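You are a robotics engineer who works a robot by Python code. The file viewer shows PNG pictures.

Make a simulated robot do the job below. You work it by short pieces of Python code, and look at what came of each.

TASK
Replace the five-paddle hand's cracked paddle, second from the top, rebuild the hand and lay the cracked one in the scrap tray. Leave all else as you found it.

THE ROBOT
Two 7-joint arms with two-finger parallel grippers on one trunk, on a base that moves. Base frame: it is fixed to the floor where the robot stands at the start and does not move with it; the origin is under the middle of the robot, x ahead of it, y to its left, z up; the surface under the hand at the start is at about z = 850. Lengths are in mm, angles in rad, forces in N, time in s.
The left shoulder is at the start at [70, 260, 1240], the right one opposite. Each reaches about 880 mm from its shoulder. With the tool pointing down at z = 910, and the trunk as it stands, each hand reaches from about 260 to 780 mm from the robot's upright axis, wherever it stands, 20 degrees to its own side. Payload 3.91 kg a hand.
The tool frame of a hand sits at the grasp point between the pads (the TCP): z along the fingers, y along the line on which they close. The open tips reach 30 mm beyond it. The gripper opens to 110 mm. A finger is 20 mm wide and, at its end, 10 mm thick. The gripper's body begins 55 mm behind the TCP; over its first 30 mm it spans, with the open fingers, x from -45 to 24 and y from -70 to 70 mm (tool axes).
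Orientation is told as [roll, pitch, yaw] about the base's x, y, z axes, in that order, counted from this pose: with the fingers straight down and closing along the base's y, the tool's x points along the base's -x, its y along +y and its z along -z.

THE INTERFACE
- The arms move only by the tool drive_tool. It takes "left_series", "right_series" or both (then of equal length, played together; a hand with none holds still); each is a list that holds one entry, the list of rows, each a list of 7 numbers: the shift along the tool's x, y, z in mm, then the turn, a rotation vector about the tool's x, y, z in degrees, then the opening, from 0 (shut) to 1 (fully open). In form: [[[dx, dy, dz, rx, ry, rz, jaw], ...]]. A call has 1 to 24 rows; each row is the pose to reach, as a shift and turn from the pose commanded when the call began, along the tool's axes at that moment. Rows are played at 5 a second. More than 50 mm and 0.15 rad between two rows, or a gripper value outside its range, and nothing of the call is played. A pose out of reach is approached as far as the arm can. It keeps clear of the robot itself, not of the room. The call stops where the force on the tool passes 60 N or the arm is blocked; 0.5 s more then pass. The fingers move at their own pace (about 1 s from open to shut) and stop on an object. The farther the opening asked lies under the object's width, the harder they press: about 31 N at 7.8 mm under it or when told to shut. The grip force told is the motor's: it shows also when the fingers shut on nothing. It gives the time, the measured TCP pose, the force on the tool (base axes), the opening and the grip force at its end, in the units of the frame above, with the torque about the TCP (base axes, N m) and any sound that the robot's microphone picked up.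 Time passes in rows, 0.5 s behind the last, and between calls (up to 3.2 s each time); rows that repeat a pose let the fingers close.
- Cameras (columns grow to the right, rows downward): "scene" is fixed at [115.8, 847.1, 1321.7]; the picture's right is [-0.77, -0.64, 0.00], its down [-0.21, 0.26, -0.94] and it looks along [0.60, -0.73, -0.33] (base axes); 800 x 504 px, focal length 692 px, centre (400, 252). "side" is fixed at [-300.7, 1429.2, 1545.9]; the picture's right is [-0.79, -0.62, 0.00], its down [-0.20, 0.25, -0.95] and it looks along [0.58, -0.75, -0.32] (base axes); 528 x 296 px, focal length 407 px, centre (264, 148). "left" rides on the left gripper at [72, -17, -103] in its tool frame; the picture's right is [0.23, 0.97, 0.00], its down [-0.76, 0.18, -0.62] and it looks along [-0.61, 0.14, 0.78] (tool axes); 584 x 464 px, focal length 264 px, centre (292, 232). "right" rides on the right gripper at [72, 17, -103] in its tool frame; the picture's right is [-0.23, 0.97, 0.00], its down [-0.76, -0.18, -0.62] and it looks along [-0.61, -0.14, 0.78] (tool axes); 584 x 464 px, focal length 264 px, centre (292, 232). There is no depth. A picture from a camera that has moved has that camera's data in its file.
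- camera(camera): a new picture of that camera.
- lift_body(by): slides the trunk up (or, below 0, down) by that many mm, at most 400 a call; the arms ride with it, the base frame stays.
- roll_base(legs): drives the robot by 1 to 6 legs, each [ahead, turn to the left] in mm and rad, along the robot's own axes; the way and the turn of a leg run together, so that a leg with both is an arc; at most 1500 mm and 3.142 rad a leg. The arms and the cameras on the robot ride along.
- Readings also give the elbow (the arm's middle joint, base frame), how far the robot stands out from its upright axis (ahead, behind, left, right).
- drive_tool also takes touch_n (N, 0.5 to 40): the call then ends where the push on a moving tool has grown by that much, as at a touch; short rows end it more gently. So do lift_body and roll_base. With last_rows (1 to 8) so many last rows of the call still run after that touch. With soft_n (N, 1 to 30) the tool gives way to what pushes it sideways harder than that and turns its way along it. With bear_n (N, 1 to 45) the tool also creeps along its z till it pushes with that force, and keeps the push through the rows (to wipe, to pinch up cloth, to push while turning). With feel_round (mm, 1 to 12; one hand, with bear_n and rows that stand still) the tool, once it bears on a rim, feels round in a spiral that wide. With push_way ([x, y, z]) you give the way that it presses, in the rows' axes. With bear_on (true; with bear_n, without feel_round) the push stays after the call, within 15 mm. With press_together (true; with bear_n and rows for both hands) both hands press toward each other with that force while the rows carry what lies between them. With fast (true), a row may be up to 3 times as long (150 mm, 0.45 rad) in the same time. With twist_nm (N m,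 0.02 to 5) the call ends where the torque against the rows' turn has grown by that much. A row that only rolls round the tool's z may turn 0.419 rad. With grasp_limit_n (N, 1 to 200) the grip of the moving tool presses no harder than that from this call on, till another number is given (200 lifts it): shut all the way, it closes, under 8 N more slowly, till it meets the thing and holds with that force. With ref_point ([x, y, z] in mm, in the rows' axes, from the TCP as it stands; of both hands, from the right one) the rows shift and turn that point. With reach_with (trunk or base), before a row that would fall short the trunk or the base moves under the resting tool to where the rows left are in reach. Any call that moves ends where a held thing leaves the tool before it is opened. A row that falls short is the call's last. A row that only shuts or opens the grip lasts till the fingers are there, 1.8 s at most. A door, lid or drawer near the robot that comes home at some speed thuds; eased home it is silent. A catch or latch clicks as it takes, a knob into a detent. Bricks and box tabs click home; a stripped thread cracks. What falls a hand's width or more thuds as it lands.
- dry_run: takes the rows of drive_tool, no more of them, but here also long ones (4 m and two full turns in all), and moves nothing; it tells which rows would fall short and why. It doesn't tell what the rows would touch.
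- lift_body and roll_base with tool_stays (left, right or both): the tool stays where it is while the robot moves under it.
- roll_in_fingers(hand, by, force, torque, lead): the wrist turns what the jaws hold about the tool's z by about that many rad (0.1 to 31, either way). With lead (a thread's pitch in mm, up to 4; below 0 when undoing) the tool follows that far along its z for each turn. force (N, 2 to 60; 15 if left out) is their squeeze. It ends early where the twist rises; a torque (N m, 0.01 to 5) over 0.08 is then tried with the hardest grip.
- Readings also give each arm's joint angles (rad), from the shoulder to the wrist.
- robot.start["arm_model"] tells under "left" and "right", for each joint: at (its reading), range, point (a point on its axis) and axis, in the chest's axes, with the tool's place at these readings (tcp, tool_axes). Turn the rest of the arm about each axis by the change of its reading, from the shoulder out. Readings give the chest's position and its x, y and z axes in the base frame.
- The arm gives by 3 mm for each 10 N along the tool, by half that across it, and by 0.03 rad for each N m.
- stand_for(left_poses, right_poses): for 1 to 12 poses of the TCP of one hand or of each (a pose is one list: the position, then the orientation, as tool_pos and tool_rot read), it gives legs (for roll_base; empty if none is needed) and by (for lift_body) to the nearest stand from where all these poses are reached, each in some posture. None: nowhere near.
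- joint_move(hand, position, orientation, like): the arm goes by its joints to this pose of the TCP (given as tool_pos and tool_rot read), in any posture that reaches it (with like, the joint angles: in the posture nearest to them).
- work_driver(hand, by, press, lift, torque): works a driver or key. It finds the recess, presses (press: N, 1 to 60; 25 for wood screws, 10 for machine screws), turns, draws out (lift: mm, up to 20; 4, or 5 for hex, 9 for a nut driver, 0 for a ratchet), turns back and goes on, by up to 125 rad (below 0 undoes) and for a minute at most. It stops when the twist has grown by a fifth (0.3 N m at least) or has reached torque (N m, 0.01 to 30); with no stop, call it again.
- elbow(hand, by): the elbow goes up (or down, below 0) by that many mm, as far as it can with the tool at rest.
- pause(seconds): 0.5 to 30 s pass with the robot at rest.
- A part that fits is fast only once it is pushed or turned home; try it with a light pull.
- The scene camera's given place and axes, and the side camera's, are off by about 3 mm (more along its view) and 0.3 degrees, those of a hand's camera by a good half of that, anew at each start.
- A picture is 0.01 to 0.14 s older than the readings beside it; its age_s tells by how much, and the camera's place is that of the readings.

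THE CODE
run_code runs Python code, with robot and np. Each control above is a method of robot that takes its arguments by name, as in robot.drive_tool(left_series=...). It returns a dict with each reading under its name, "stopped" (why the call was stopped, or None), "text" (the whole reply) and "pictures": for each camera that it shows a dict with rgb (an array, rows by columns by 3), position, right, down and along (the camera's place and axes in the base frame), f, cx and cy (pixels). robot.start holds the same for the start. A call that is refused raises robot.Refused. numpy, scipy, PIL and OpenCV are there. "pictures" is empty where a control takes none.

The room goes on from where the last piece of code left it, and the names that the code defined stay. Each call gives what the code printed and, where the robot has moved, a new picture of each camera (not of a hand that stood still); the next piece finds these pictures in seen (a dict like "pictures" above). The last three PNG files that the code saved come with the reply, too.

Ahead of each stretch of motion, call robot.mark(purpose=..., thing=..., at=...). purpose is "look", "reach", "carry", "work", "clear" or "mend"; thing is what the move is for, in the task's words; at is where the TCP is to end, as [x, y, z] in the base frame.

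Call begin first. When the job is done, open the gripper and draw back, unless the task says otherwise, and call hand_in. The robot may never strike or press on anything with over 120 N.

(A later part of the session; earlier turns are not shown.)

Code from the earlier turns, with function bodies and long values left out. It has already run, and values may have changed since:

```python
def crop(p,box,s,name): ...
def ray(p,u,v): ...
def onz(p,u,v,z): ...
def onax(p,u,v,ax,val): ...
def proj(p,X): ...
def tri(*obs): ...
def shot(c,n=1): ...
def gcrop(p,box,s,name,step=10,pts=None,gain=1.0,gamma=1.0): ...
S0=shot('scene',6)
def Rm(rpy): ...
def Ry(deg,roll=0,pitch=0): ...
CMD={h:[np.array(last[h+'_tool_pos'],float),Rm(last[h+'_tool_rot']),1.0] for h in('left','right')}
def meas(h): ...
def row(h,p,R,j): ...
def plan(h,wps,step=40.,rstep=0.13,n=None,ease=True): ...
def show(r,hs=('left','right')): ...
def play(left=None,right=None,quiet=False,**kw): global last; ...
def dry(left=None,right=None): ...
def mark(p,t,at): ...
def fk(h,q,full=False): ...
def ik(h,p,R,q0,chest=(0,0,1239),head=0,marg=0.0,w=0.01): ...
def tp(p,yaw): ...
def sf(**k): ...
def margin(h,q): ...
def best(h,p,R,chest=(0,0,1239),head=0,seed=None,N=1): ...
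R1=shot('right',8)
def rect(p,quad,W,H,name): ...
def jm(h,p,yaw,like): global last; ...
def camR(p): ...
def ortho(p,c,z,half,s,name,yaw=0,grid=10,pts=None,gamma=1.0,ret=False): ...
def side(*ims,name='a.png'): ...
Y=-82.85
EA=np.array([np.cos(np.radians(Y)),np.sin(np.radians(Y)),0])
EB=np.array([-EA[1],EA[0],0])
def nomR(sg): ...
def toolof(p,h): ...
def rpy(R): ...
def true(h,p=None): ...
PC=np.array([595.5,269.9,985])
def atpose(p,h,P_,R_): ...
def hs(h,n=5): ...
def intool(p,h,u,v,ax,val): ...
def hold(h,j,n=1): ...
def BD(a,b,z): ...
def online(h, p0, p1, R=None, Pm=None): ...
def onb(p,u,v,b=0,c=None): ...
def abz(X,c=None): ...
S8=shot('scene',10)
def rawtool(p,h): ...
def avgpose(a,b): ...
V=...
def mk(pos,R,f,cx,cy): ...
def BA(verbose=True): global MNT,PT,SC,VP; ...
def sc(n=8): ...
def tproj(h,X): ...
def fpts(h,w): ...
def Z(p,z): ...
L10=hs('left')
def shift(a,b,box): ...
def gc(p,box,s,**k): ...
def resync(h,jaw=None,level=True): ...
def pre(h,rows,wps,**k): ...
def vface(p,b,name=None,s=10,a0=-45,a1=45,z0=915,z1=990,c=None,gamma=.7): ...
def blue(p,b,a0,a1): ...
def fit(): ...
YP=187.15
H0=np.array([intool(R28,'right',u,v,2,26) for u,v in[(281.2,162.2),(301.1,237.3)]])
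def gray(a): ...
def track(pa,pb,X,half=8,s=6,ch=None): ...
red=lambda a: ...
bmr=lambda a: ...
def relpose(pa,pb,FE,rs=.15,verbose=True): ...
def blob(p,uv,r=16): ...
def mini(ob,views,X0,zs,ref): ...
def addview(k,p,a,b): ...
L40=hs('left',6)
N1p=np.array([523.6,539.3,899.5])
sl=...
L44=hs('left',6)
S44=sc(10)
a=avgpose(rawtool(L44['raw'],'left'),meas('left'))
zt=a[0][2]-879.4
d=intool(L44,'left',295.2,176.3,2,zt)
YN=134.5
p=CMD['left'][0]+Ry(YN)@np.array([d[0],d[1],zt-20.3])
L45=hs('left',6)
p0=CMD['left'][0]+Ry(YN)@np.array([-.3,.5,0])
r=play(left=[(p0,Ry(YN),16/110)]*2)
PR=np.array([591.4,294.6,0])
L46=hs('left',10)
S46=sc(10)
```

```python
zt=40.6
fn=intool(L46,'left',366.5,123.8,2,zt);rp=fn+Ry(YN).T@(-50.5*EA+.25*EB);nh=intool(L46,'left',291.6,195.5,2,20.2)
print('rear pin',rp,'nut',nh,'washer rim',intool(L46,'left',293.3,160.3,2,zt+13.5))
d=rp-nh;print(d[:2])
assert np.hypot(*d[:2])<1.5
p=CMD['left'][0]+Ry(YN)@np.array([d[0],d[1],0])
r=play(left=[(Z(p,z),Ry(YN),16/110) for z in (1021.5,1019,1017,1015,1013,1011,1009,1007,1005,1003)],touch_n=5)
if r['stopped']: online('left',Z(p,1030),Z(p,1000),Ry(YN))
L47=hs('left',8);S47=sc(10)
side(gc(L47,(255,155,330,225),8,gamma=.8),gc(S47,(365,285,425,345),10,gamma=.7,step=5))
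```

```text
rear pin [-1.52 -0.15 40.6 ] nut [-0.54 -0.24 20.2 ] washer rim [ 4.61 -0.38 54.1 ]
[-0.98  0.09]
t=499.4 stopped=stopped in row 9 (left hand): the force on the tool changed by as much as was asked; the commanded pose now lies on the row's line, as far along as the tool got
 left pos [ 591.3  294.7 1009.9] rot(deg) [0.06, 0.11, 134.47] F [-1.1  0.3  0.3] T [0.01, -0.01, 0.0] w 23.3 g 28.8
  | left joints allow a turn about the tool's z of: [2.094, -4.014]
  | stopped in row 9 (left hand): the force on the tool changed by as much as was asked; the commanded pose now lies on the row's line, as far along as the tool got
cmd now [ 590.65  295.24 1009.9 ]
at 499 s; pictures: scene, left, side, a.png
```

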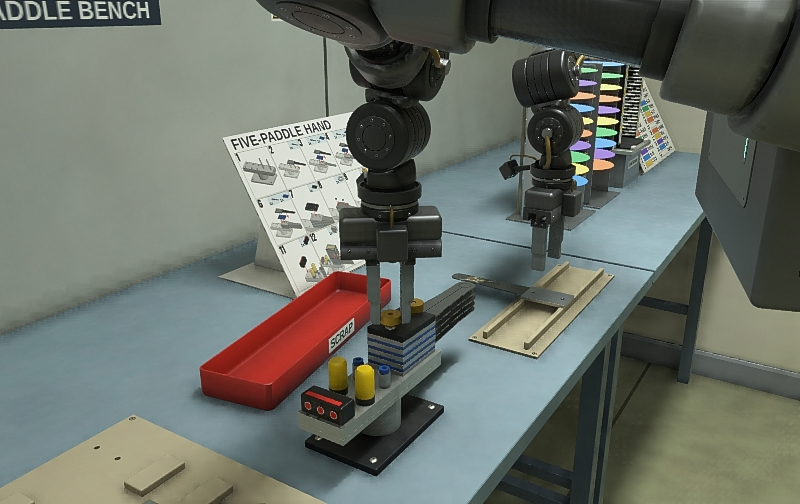

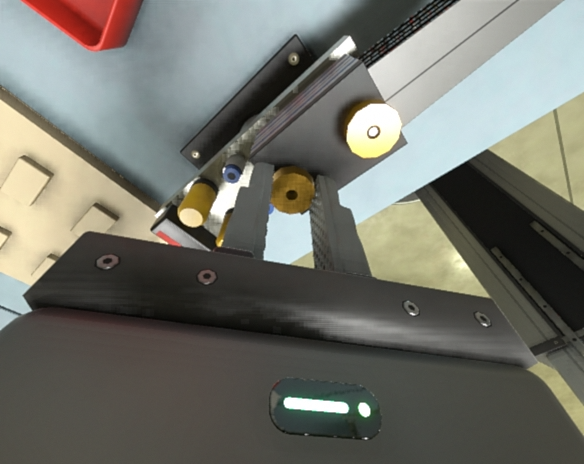

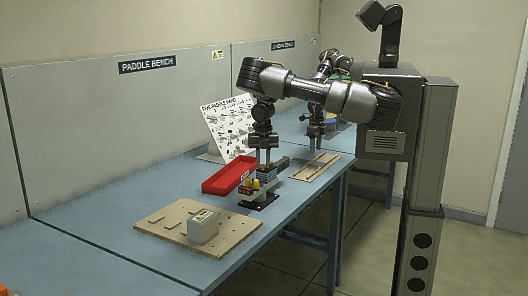

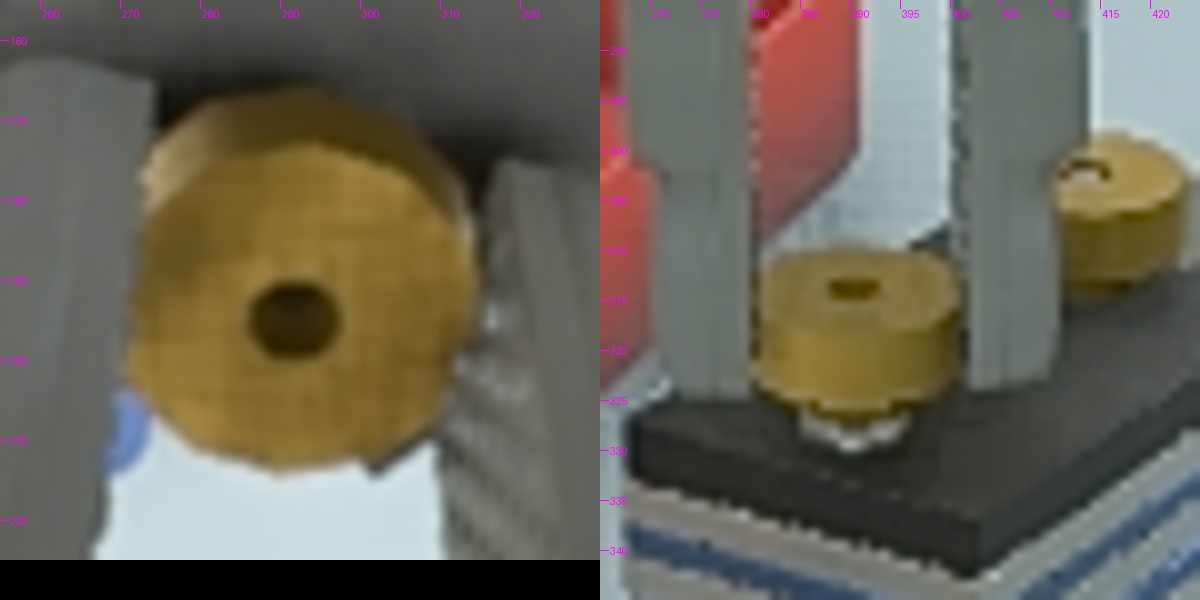

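```python
mark('work','rear thumb nut',Z(p,1005))
tot=0
for i in range(2):
    r=robot.roll_in_fingers(hand='left',by=31 if i==0 else 14,force=15,lead=1.0,torque=0.3);last=r;show(r,['left'])
    if r['stopped']:break
L48=shot('left',6);S48=sc(10)
side(gc(L10,(255,155,330,225),6,gamma=.8),gc(L48,(255,155,330,225),6,gamma=.8),gc(S48,(365,290,425,345),9,gamma=.7,step=5))
```

```text
t=565.6 stopped=None
 left pos [ 590.5  293.8 1006.3] rot(deg) [0.06, 0.57, 33.69] F [ 0.5 -0.5  0. ] T [0.05, -0.01, -0.03] w 37.6 g 0.0
  | fingers rolled: 20.595
  | strokes: 8
t=633.6 stopped=None
 left pos [ 591.1  294.4 1001.4] rot(deg) [0.4, -0.11, 132.07] F [-0.4  0.1 -0.5] T [0.02, 0.01, 0.01] w 36.9 g 0.0
  | fingers rolled: 13.998
  | strokes: 8
at 634 s; pictures: scene, left, side, a.png
```

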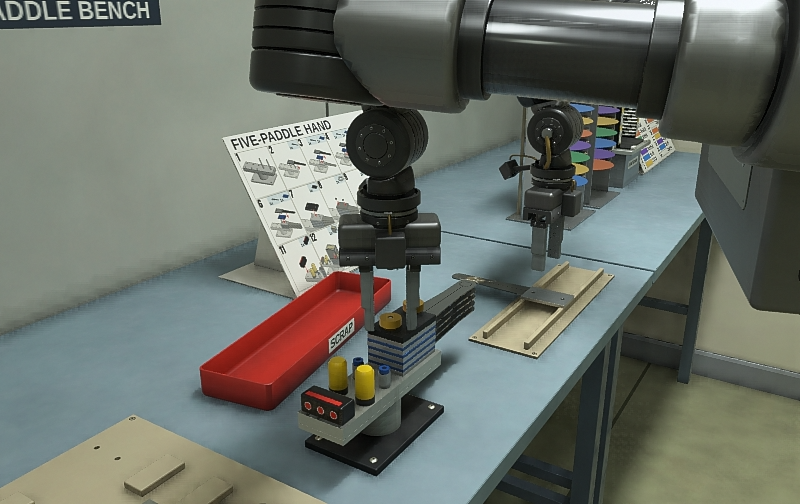

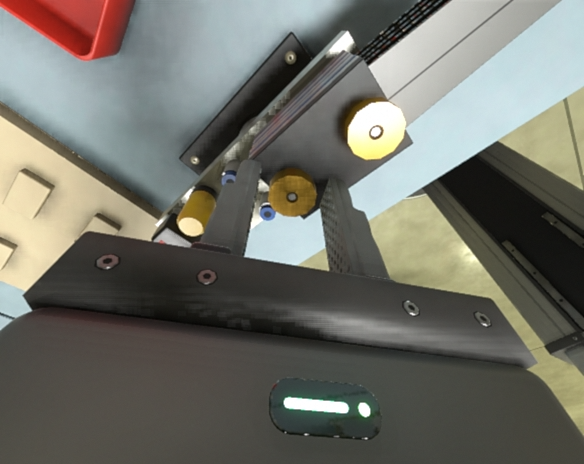

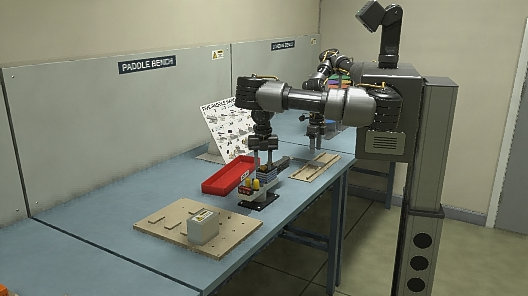

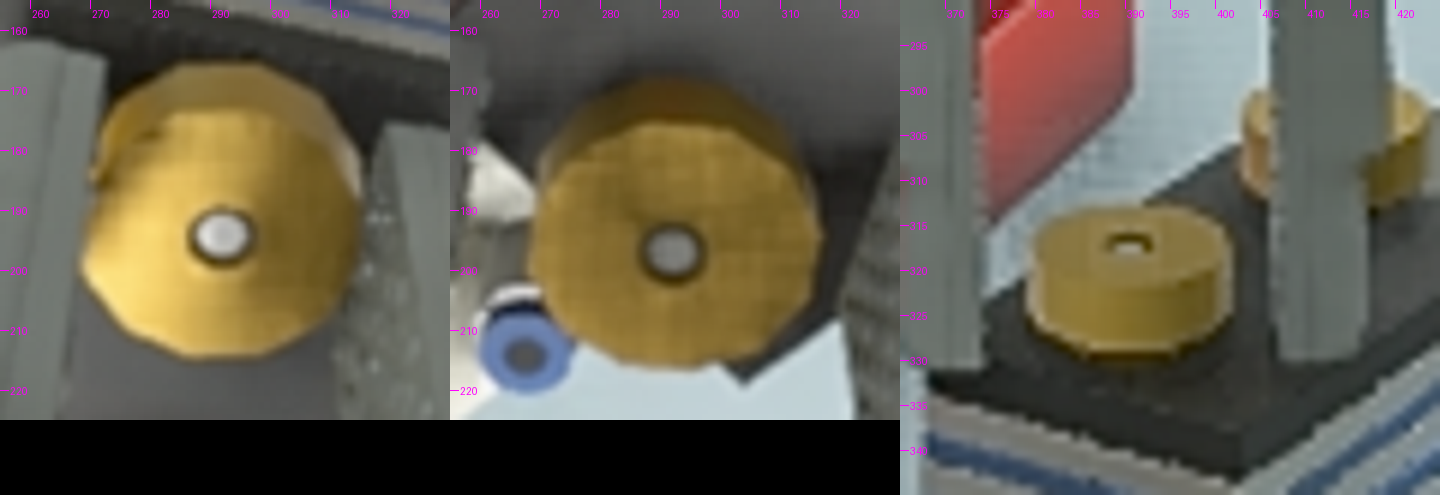

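```python
print(last['text'])
yw=resync('left',37,level=False)
d=intool(L48,'left',292,197,2,17);print(d)
p=CMD['left'][0]+CMD['left'][1]@np.array([d[0],d[1],0])+[0,0,2.5]
mark('work','rear thumb nut',p)
r=play(left=[(p,Ry(yw),0.)]*4,grasp_limit_n=200)
L49=hs('left',6)
r=play(left=[(p,Ry(yw-a),0.) for a in (3,6,9,12,15,18,21,24,27,30)],twist_nm=0.3)
L50=shot('left',6)
side(gc(L49,(255,155,330,225),8,gamma=.8),gc(L50,(255,155,330,225),8,gamma=.8))
```

```text
t: 633.6
left_tool_pos: [591.1, 294.4, 1001.4]
left_tool_rot: [0.007, -0.002, 2.305]
left_wrist_force: [-0.4, 0.1, -0.5]
left_mean force: [0.04, -0.27, 0.06]
left_ft_torque: [0.02, 0.01, 0.01]
left_grip_width: 36.9
left_grasp_force: 0.0
left_joint angles: [1.658, 0.061, -1.747, 1.705, -1.389, 0.072, -1.196]
left_elbow: [472.5, 495.4, 1304.3]
right_tool_pos: [610.5, -119.4, 958.7]
right_tool_rot: [0.0, -0.003, -3.016]
right_wrist_force: [0.3, -0.5, -0.2]
right_mean force: [0.09, 0.11, 0.2]
right_ft_torque: [-0.03, 0.0, -0.01]
right_grip_width: 59.4
right_grasp_force: 0.1
right_joint angles: [1.824, 1.04, -2.243, 2.484, -1.185, -0.265, 0.08]
right_elbow: [667.4, -327.3, 1315.1]
trunk travel left (down, up): [-790.0, 150.0]
robot x, y, heading: [169.3, 79.7, 0.424]
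stands out: [532.0, 284.0, 326.0, 650.0]
chest position: [173.5, 79.0, 1281.7]
chest axes: [[0.9093, 0.4161, -0.0002], [-0.4161, 0.9093, 0.0001], [0.0003, 0.0, 1.0]]
fingers rolled: 13.998
strokes: 8
left resync [ 591.84  294.17 1001.32] [  0.45  -0.09 132.04]
[ 0.49 -0.26 17.  ]
t=634.5 stopped=None
 left pos [ 591.5  294.1 1004.7] rot(deg) [-0.17, -0.06, 131.95] F [ 0.5 -0.3  2. ] T [0.03, -0.04, -0.03] w 25.0 g 31.1
  | left joints allow a turn about the tool's z of: [1.92, -4.189]
t=636.7 stopped=stopped in row 7 (left hand): the torque grew by the amount asked; the commanded pose is now the measured one
 left pos [ 591.5  293.8 1004.5] rot(deg) [0.17, -0.23, 116.37] F [ 0.   0.6 -0.1] T [-0.02, -0.03, -0.05] w 23.5 g 31.0
  | left joints allow a turn about the tool's z of: [1.745, -4.363]
  | stopped in row 7 (left hand): the torque grew by the amount asked; the commanded pose is now the measured one
at 637 s; pictures: scene, left, side, a.png
```

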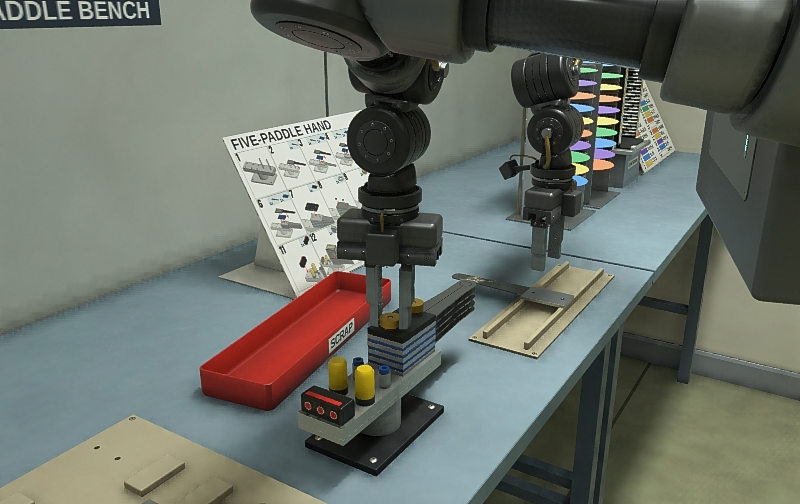

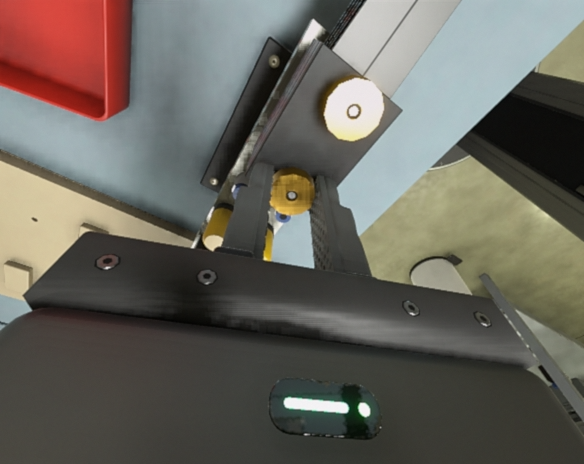

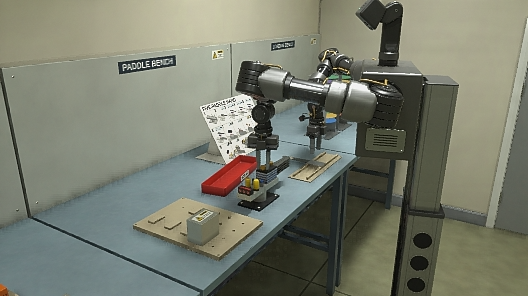

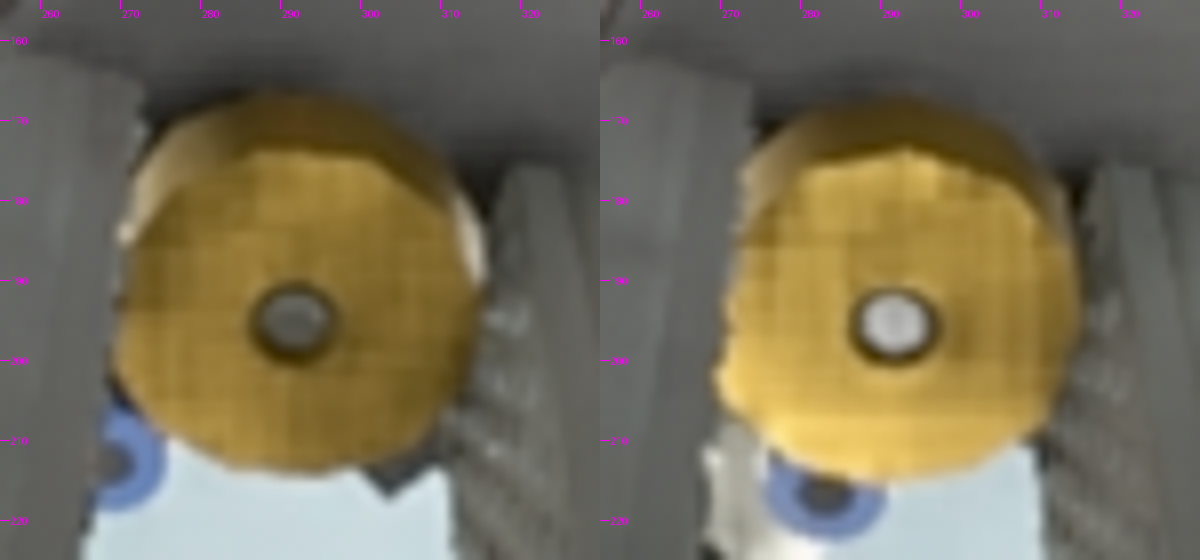

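```python
CMD['left'][2]=0.;p0=CMD['left'][0].copy();R0_=CMD['left'][1]
mark('clear','rear thumb nut',p0+[0,0,25])
play(left=hold('left',36,1),quiet=True)
YC=Y+180
CB=np.array([540.0,661.3,929.9])
mark('reach','cover',CB)
play(left=pre('left',[(p0+[0,0,z],R0_,36/110) for z in (6,18)],[(p0+[0,16,36],Ry(114),44),([565,480,1040],Ry(103),70),(CB+[2,-20,85],Ry(YC),78),(CB+[0,0,58],None,78)],step=44))
L51=hs('left',6);S51=sc(10)
ortho(L51,CB,939.5,(60,40),8,'a.png',Y);
side(gc(S8,(360,280,480,385),6,gamma=.7),gc(S51,(360,280,480,385),6,gamma=.7),name='b.png')
print(avgpose(rawtool(L51['raw'],'left'),meas('left'))[0],CMD['left'][0])
```

```text
t=640.4 stopped=None
 left pos [538.3 660.9 989.1] rot(deg) [-0.23, 0.29, 97.29] F [0.2 0.2 0.7] T [-0.04, 0.02, 0.01] w 78.3 g 0.0
  | left joints allow a turn about the tool's z of: [0.349, -5.76]
[538.77 660.98 987.93] [540.  661.3 987.9]
at 640 s; pictures: scene, left, side, a.png, b.png
```

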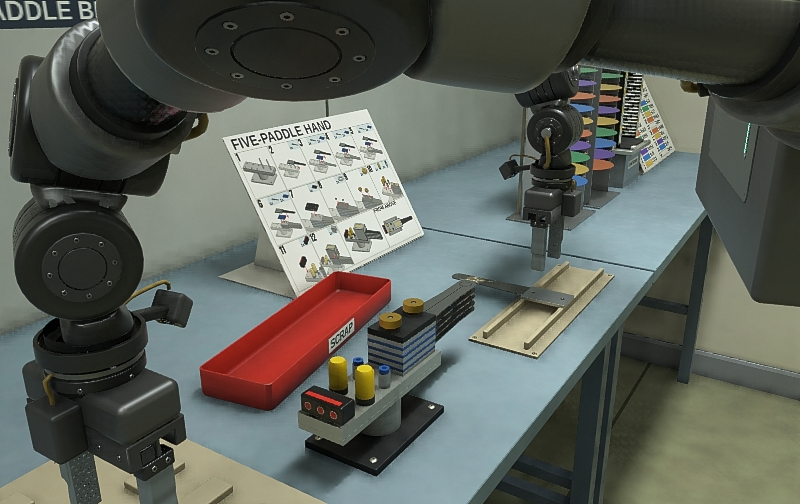

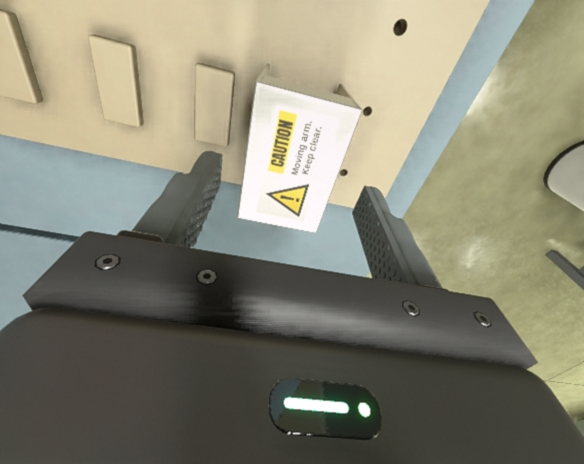

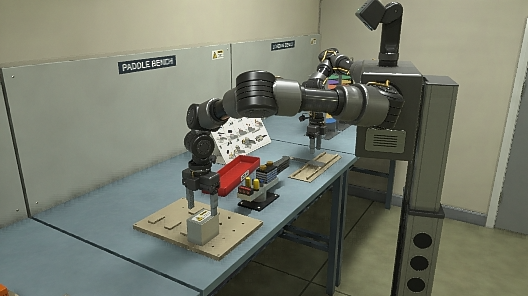

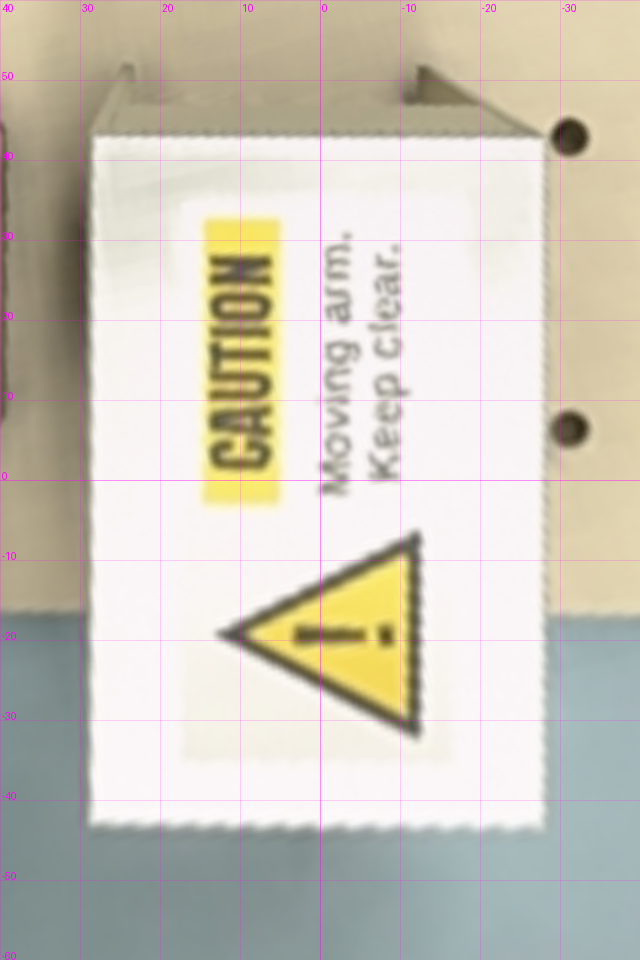

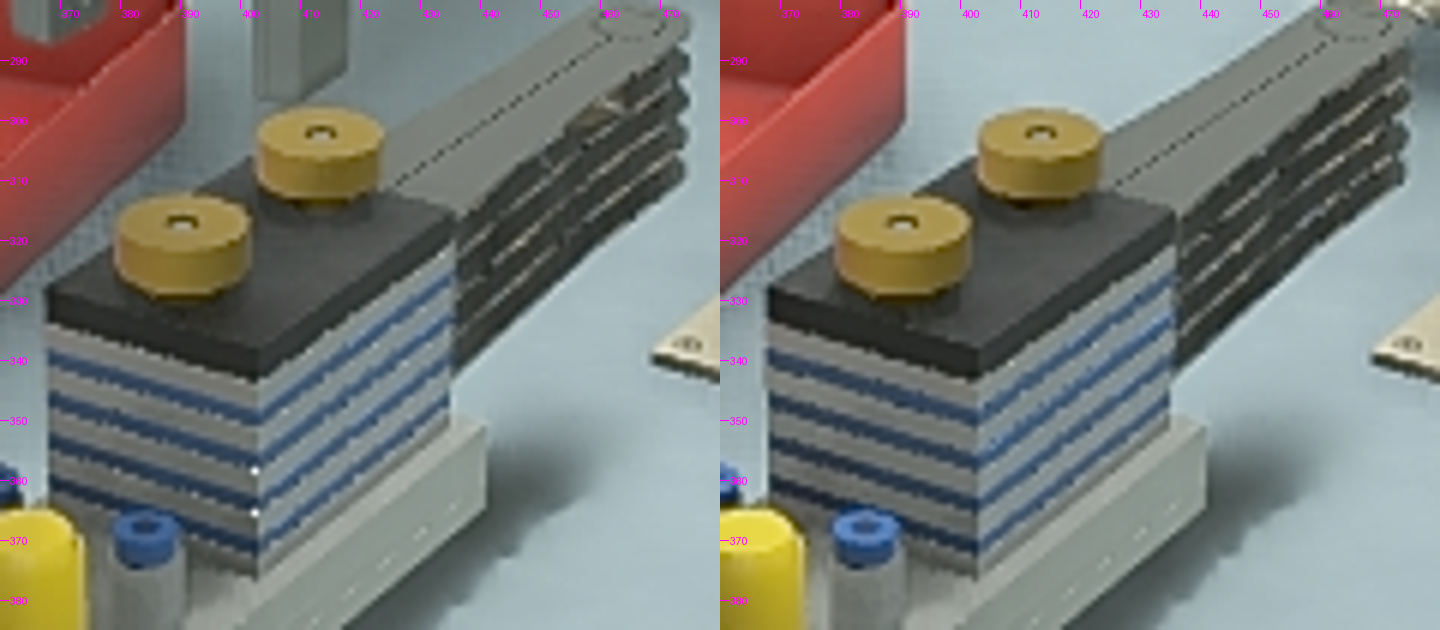

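```python
a=avgpose(rawtool(L51['raw'],'left'),meas('left'));print(rpy(a[1]))
off=np.array([-1.0,-.3,0]);CMD['left'][0]=CMD['left'][0]+off;CMD['left'][1]=a[1]
CB2=CB+off+.4*EB
play(left=plan('left',[(CB2,Ry(YC),78)],step=25));
r=play(left=hold('left',44,1));assert 56<r['left_grip_width']<59
L52=hs('left',6)
CT=Z(PC+.6*EA-1.1*EB,985)
mark('carry','cover',CT)
play(left=pre('left',[(CB2+[0,0,z],Ry(YC),.4) for z in (6,26)],[(CB2+[3,-25,95],None,None),([570,450,1072],None,None),(CT+[-2,16,88],None,None),(CT+[0,0,74],None,None)],step=44))
L53=hs('left',8);S53=sc(10)
side(ortho(L53,CT,1059+10,(60,40),6,None,Y),gc(L53,(200,0,420,260),2.8))
cb=[CT+a_*EA+b_*EB+[0,0,74-65.5] for a_ in(-43,43) for b_ in(-28.4,28.4)];ct=[q+[0,0,75.7] for q in cb]
gcrop(S53,(345,215,465,385),6.5,'b.png',pts=proj(SC,cb+ct))
```

```text
[-0.22  0.33 97.29]
t=641.7 stopped=None
 left pos [539.1 660.8 930.8] rot(deg) [0.17, -0.17, 97.35] F [-1.2 -0.3 -0.1] T [0.04, -0.01, 0.01] w 78.3 g 0.0
  | left joints allow a turn about the tool's z of: [0.349, -5.76]
t=642.4 stopped=None
 left pos [540.  662.  929.2] rot(deg) [0.17, -0.17, 97.35] F [-0.7  0.   1. ] T [0.04, 0.0, 0.01] w 58.0 g 30.5
  | left joints allow a turn about the tool's z of: [0.349, -5.76]
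t=645.7 stopped=None
 left pos [ 595.9  269.1 1057. ] rot(deg) [0.17, -0.17, 97.4] F [-0.8  0.3 -1.9] T [-0.02, 0.01, -0.03] w 58.0 g 31.3
  | left joints allow a turn about the tool's z of: [1.396, -4.712]
at 646 s; pictures: scene, left, side, a.png, b.png
```

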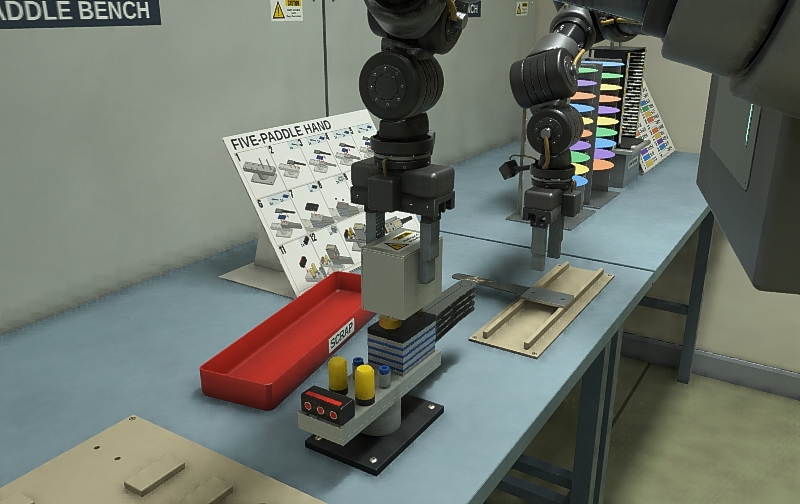

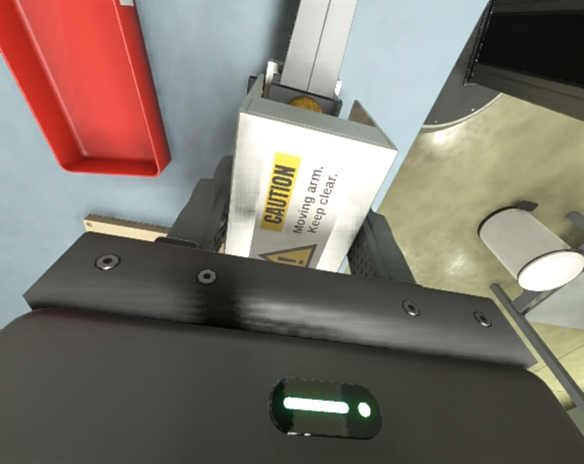

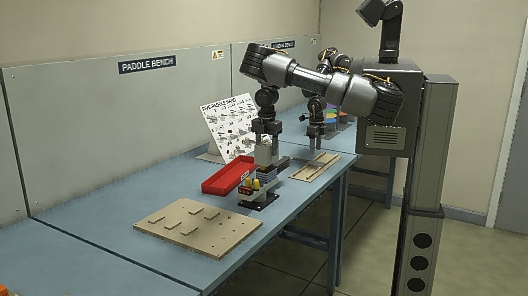

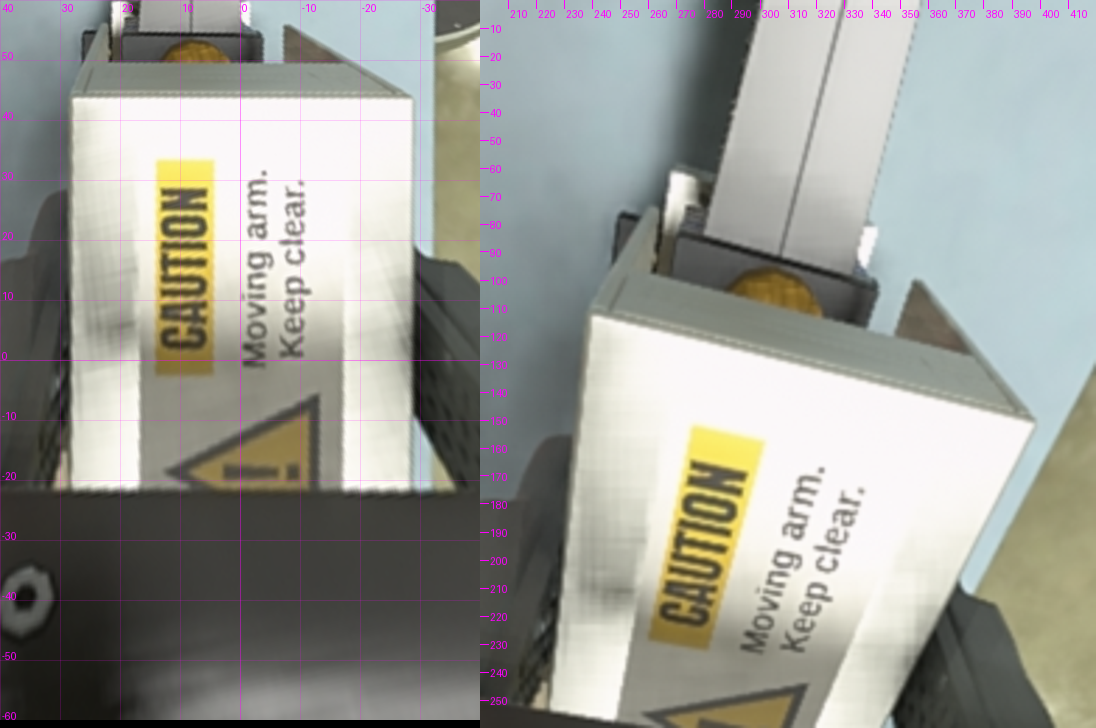

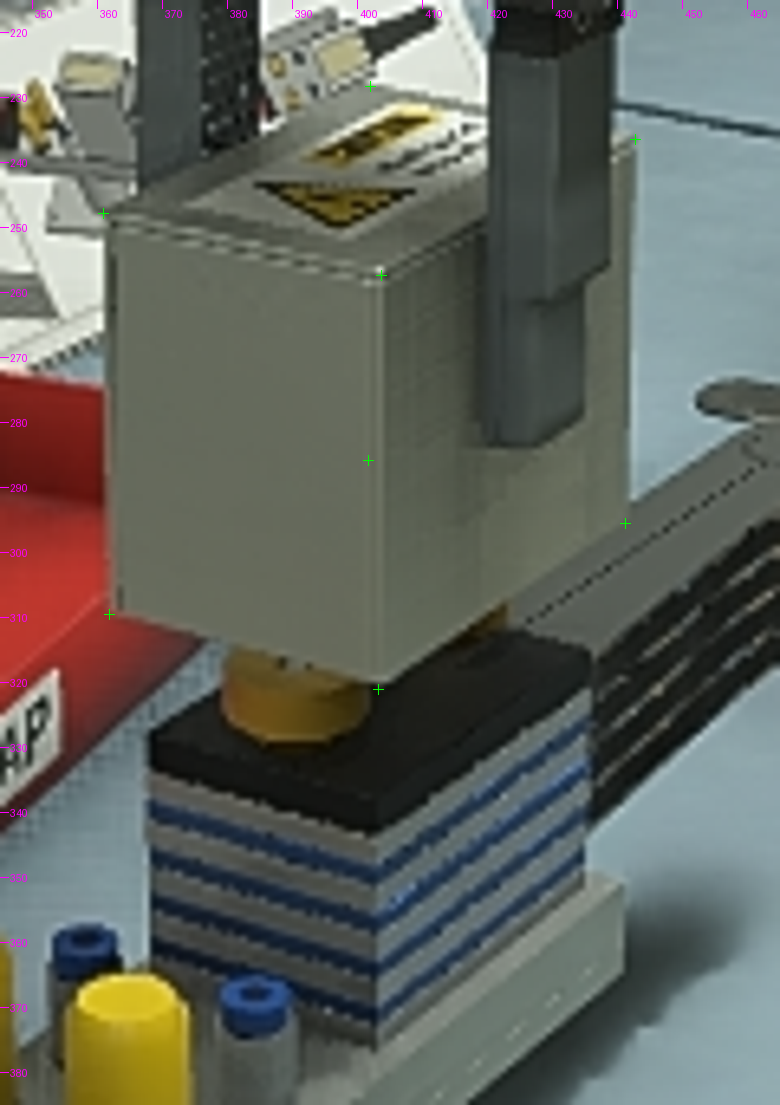

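```python
gcrop(L53,(230,55,410,165),7,'a.png',step=5)
print('clamp',[intool(L53,'left',u,v,2,89) for u,v in[(269,83),(342,101.5)]])
print('cover top',[intool(L53,'left',u,v,2,-9.8) for u,v in[(239.5,112.5),(398.5,150.5)]])
print('cover bottom',[intool(L53,'left',u,v,2,65) for u,v in[(262.5,73.5),(356,100)]])
```

```text
clamp [array([ 36.85, -23.86,  89.  ]), array([37.25, 25.23, 89.  ])]
cover top [array([ 43.55, -28.09,  -9.8 ]), array([43.75, 28.78, -9.8 ])]
cover bottom [array([ 44.77, -27.23,  65.  ]), array([44.02, 27.57, 65.  ])]
at 646 s; pictures: a.png
```

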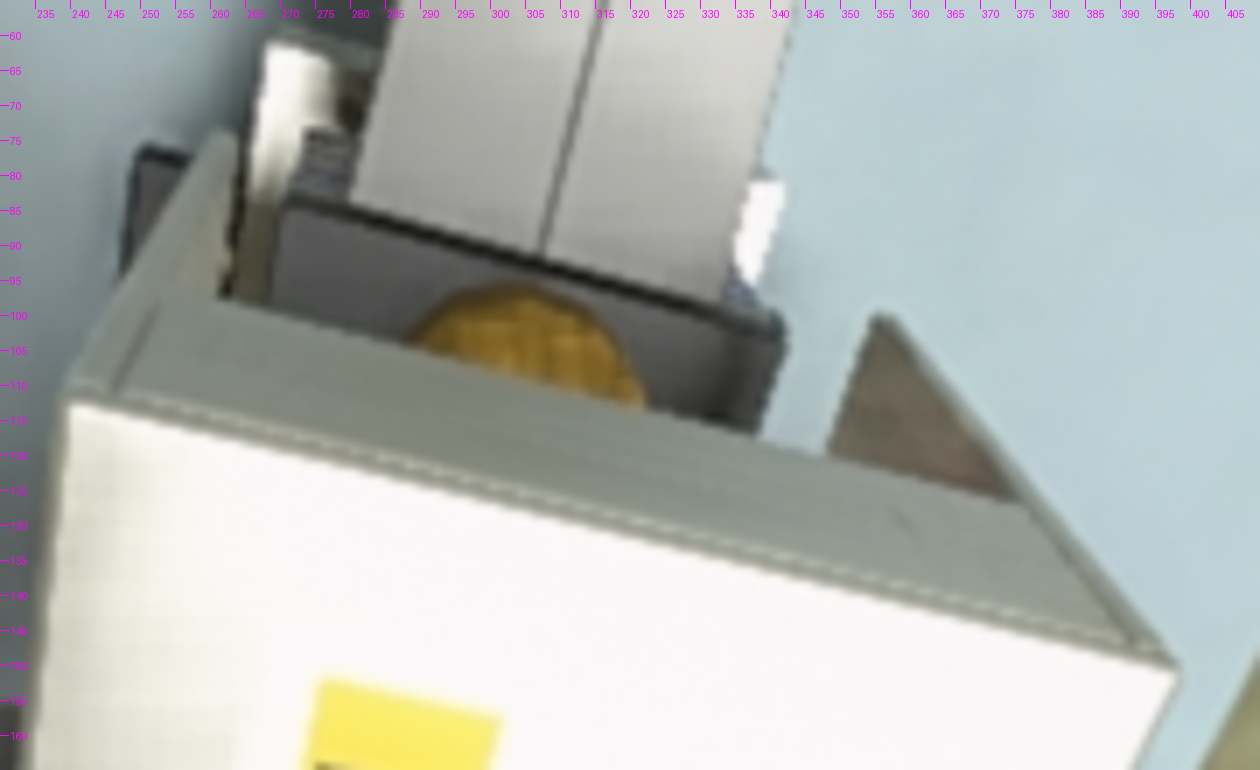

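```python
CT2=CT+Ry(YC)@np.array([-.6,.4,0])
r=play(left=[(Z(CT2,z),Ry(YC),.4) for z in (1054,1044,1034,1024,1014,1004,996,991,988,985,982,979)],touch_n=6)
if r['stopped']: online('left',Z(CT2,1030),Z(CT2,1000),Ry(YC))
L54=hs('left',6);S54=sc(10)
side(gc(S0,(345,275,460,400),6),gc(S54,(345,275,460,400),6))
```

```text
t=649.7 stopped=stopped in row 12 (left hand): the force on the tool changed by as much as was asked; the commanded pose now lies on the row's line, as far along as the tool got
 left pos [592.4 271.  983.8] rot(deg) [0.17, -0.23, 97.29] F [-0.3  2.5  0.3] T [-0.42, 0.12, 0.07] w 58.0 g 30.8
  | left joints allow a turn about the tool's z of: [1.396, -4.712]
  | heard: snap
  | stopped in row 12 (left hand): the force on the tool changed by as much as was asked; the commanded pose now lies on the row's line, as far along as the tool got
cmd now [594.01 269.71 983.8 ]
at 650 s; pictures: scene, left, side, a.png
```

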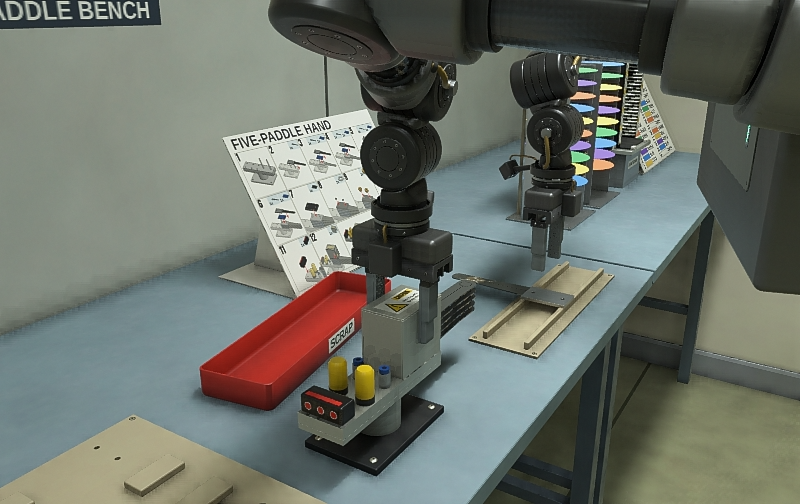

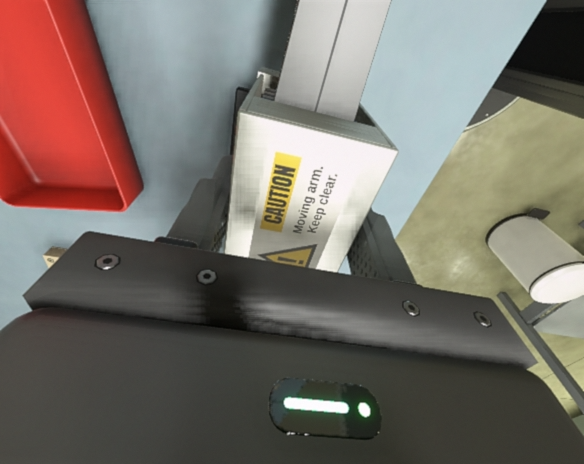

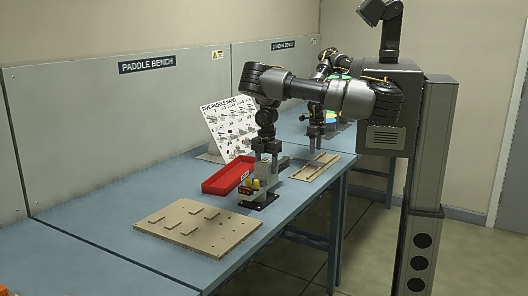

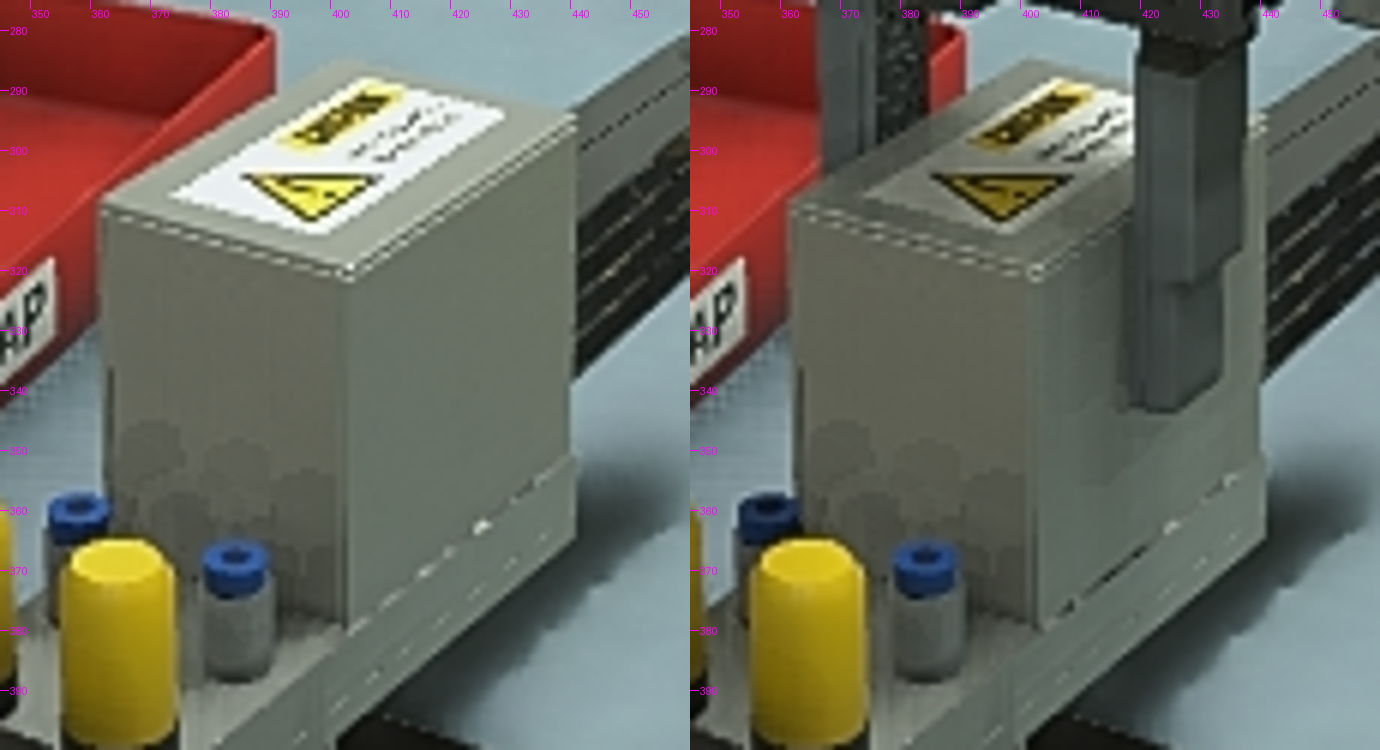

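```python
p0=CMD['left'][0].copy()
LW=np.array([500,480,1130.])
mark('clear','cover',LW)
play(left=hold('left',80,1),quiet=True)
Rw=hs('right',6)
hh=np.array([intool(Rw,'right',u,v,2,86) for u,v in[(283,125.5),(298,189.5)]]);print(hh,'want',H0)
sl=pre('left',[(p0+[0,0,z],Ry(YC),80/110) for z in (10,35)],[(p0+[-2,12,70],None,85),(LW,None,110)],step=44)
play(left=sl)
R55=hs('right',6);S55=sc(10)
R1c=atpose(R1,'right',*V['R1'][1])
side(ortho(R1c,(818,212),888,(210,80),2.4,None,Y+8,grid=20),ortho(S55,(818,212),888,(210,80),2.4,None,Y+8,grid=20),gc(R55,(230,90,350,220),5))
```

```text
[[ 18.39  -0.36  86.  ]
 [-32.28  -0.78  86.  ]] want [[ 18.11   0.11  26.  ]
 [-32.37  -0.09  26.  ]]
t=652.8 stopped=None
 left pos [ 499.3  480.1 1129.1] rot(deg) [-0.06, -0.52, 97.17] F [0.5 0.1 1. ] T [0.02, -0.02, 0.0] w 108.0 g 0.1
  | left joints allow a turn about the tool's z of: [1.047, -4.887]
at 653 s; pictures: scene, left, side, a.png
```

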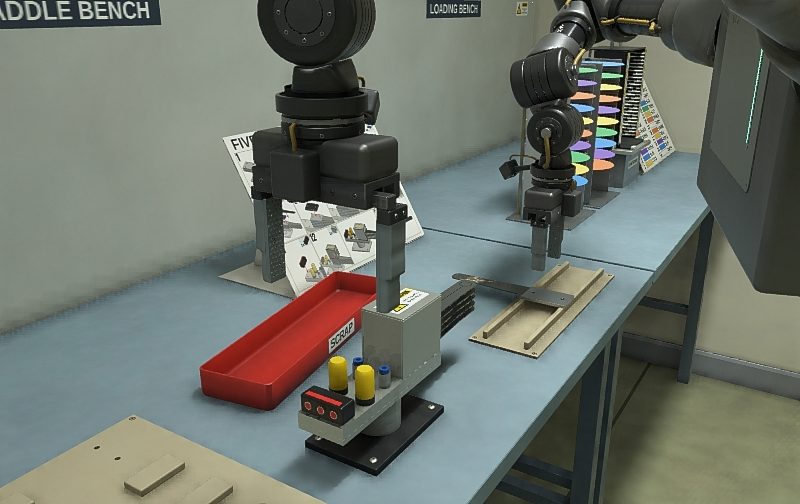

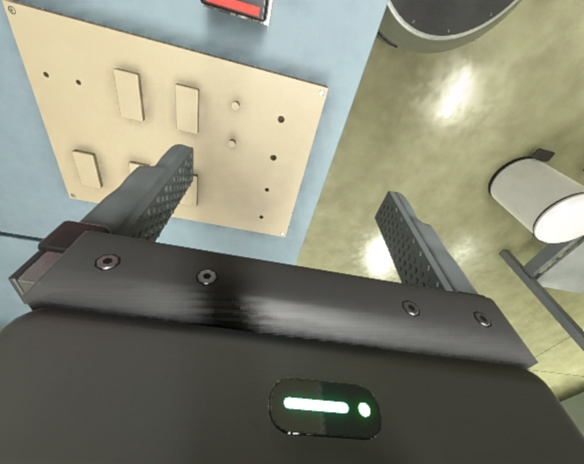

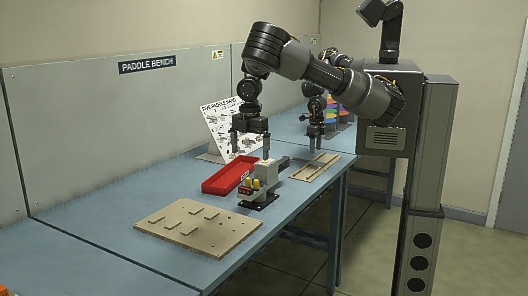

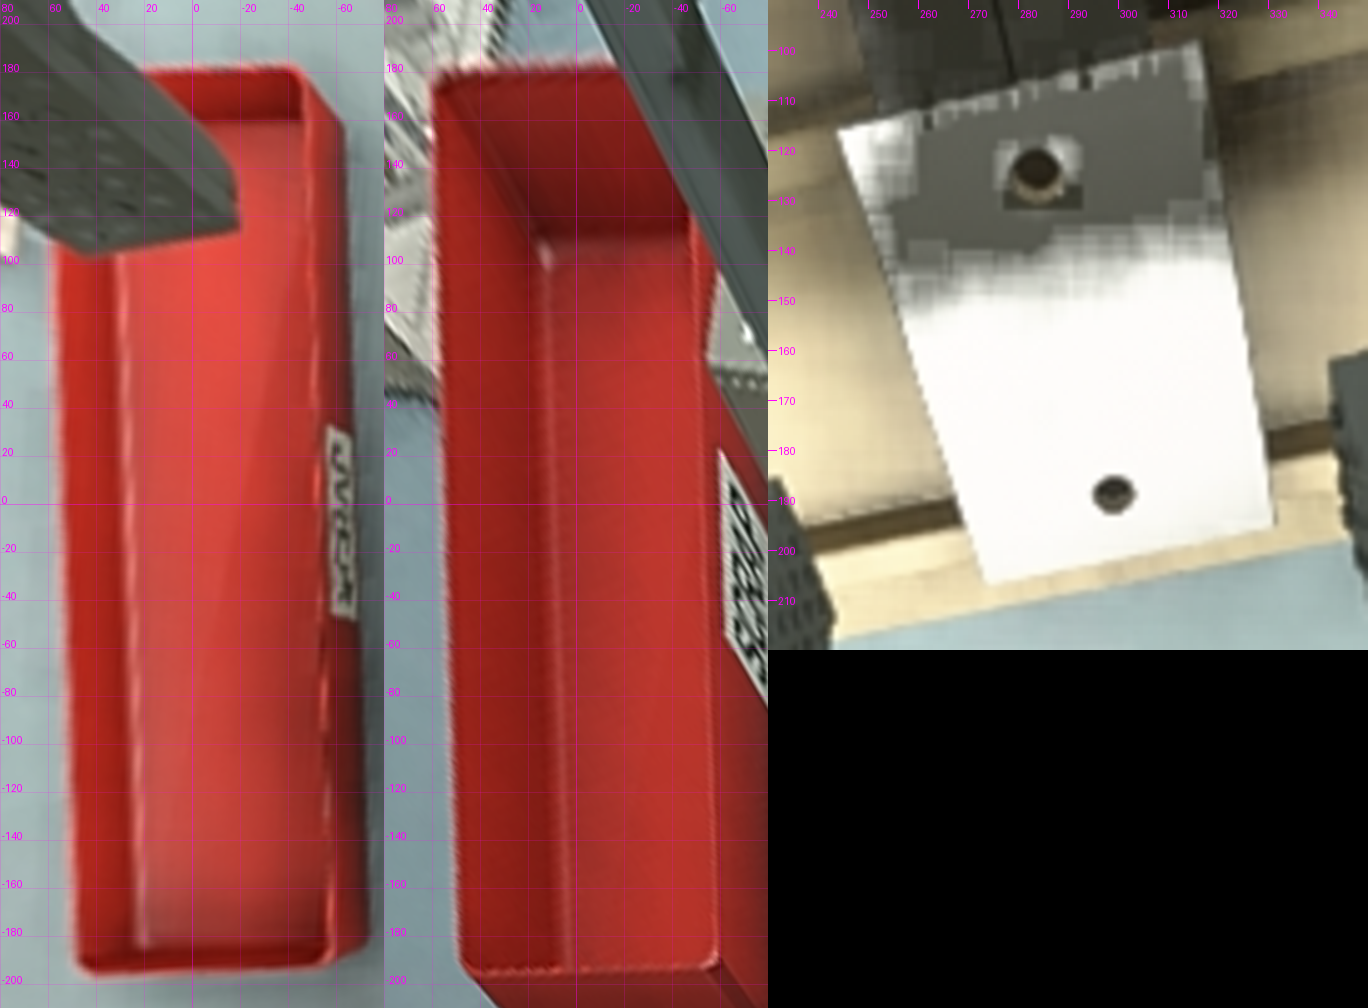

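```python
YT=-73.2;ET=np.array([np.cos(np.radians(YT)),np.sin(np.radians(YT)),0])
TT=Z(np.array([817.6,218.1,0])-25*ET,884.5)
p=CMD['right'][0]+Ry(YP)@np.array([.2,-.55,60.2])
s1=plan('right',[(p,Ry(YP),60)],step=25)
CM=CMD['right'];CMD['right']=[p+[0,0,16],Ry(YP),38/110]
s2=plan('right',[(p+[12,12,70],Ry(YP-4),None),([730,70,1000],Ry(YP-42),None),(TT+[-3,-10,95],Ry(YT+184),None),(TT+[0,0,52],Ry(YT+180),None)],step=42,rstep=.14);CMD['right']=CM
r=robot.dry_run(right_series=[[row('right',*q) for q in s1+s2+[(TT,Ry(YT+180),.35)]]]);print(r['text'])
assert 'every row is in reach' in r['text']
mark('reach','cracked paddle',p)
play(right=s1)
r=play(right=hold('right',38,1));assert 48<r['right_grip_width']<51
mark('carry','cracked paddle',TT)
play(right=[(p+[0,0,z],Ry(YP),38/110) for z in (4,16)]+s2)
R56=hs('right',6);S56=sc(6)
ortho(R56,TT,888,(120,80),4,'a.png',YT,grid=10);
```

```text
every row is in reach
t=654.0 stopped=None
 right pos [ 610.2 -118.2  897.9] rot(deg) [0.11, -0.17, -172.8] F [-0.8 -0.5  0.5] T [0.03, 0.02, -0.01] w 59.4 g 0.1
  | right joints allow a turn about the tool's z of: [2.967, -2.793]
t=654.5 stopped=None
 right pos [ 610.3 -118.4  897.8] rot(deg) [0.0, -0.17, -172.8] F [0.6 0.  0.7] T [-0.01, -0.06, 0.0] w 49.4 g 30.9
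  | right joints allow a turn about the tool's z of: [2.967, -2.793]
t=658.2 stopped=None
 right pos [810.9 242.6 934.2] rot(deg) [-0.23, 0.17, 106.86] F [ 0.6  0.  -2.4] T [0.03, -0.02, 0.02] w 49.4 g 30.7
  | right joints allow a turn about the tool's z of: [2.269, -4.363]
at 658 s; pictures: scene, right, side, a.png
```

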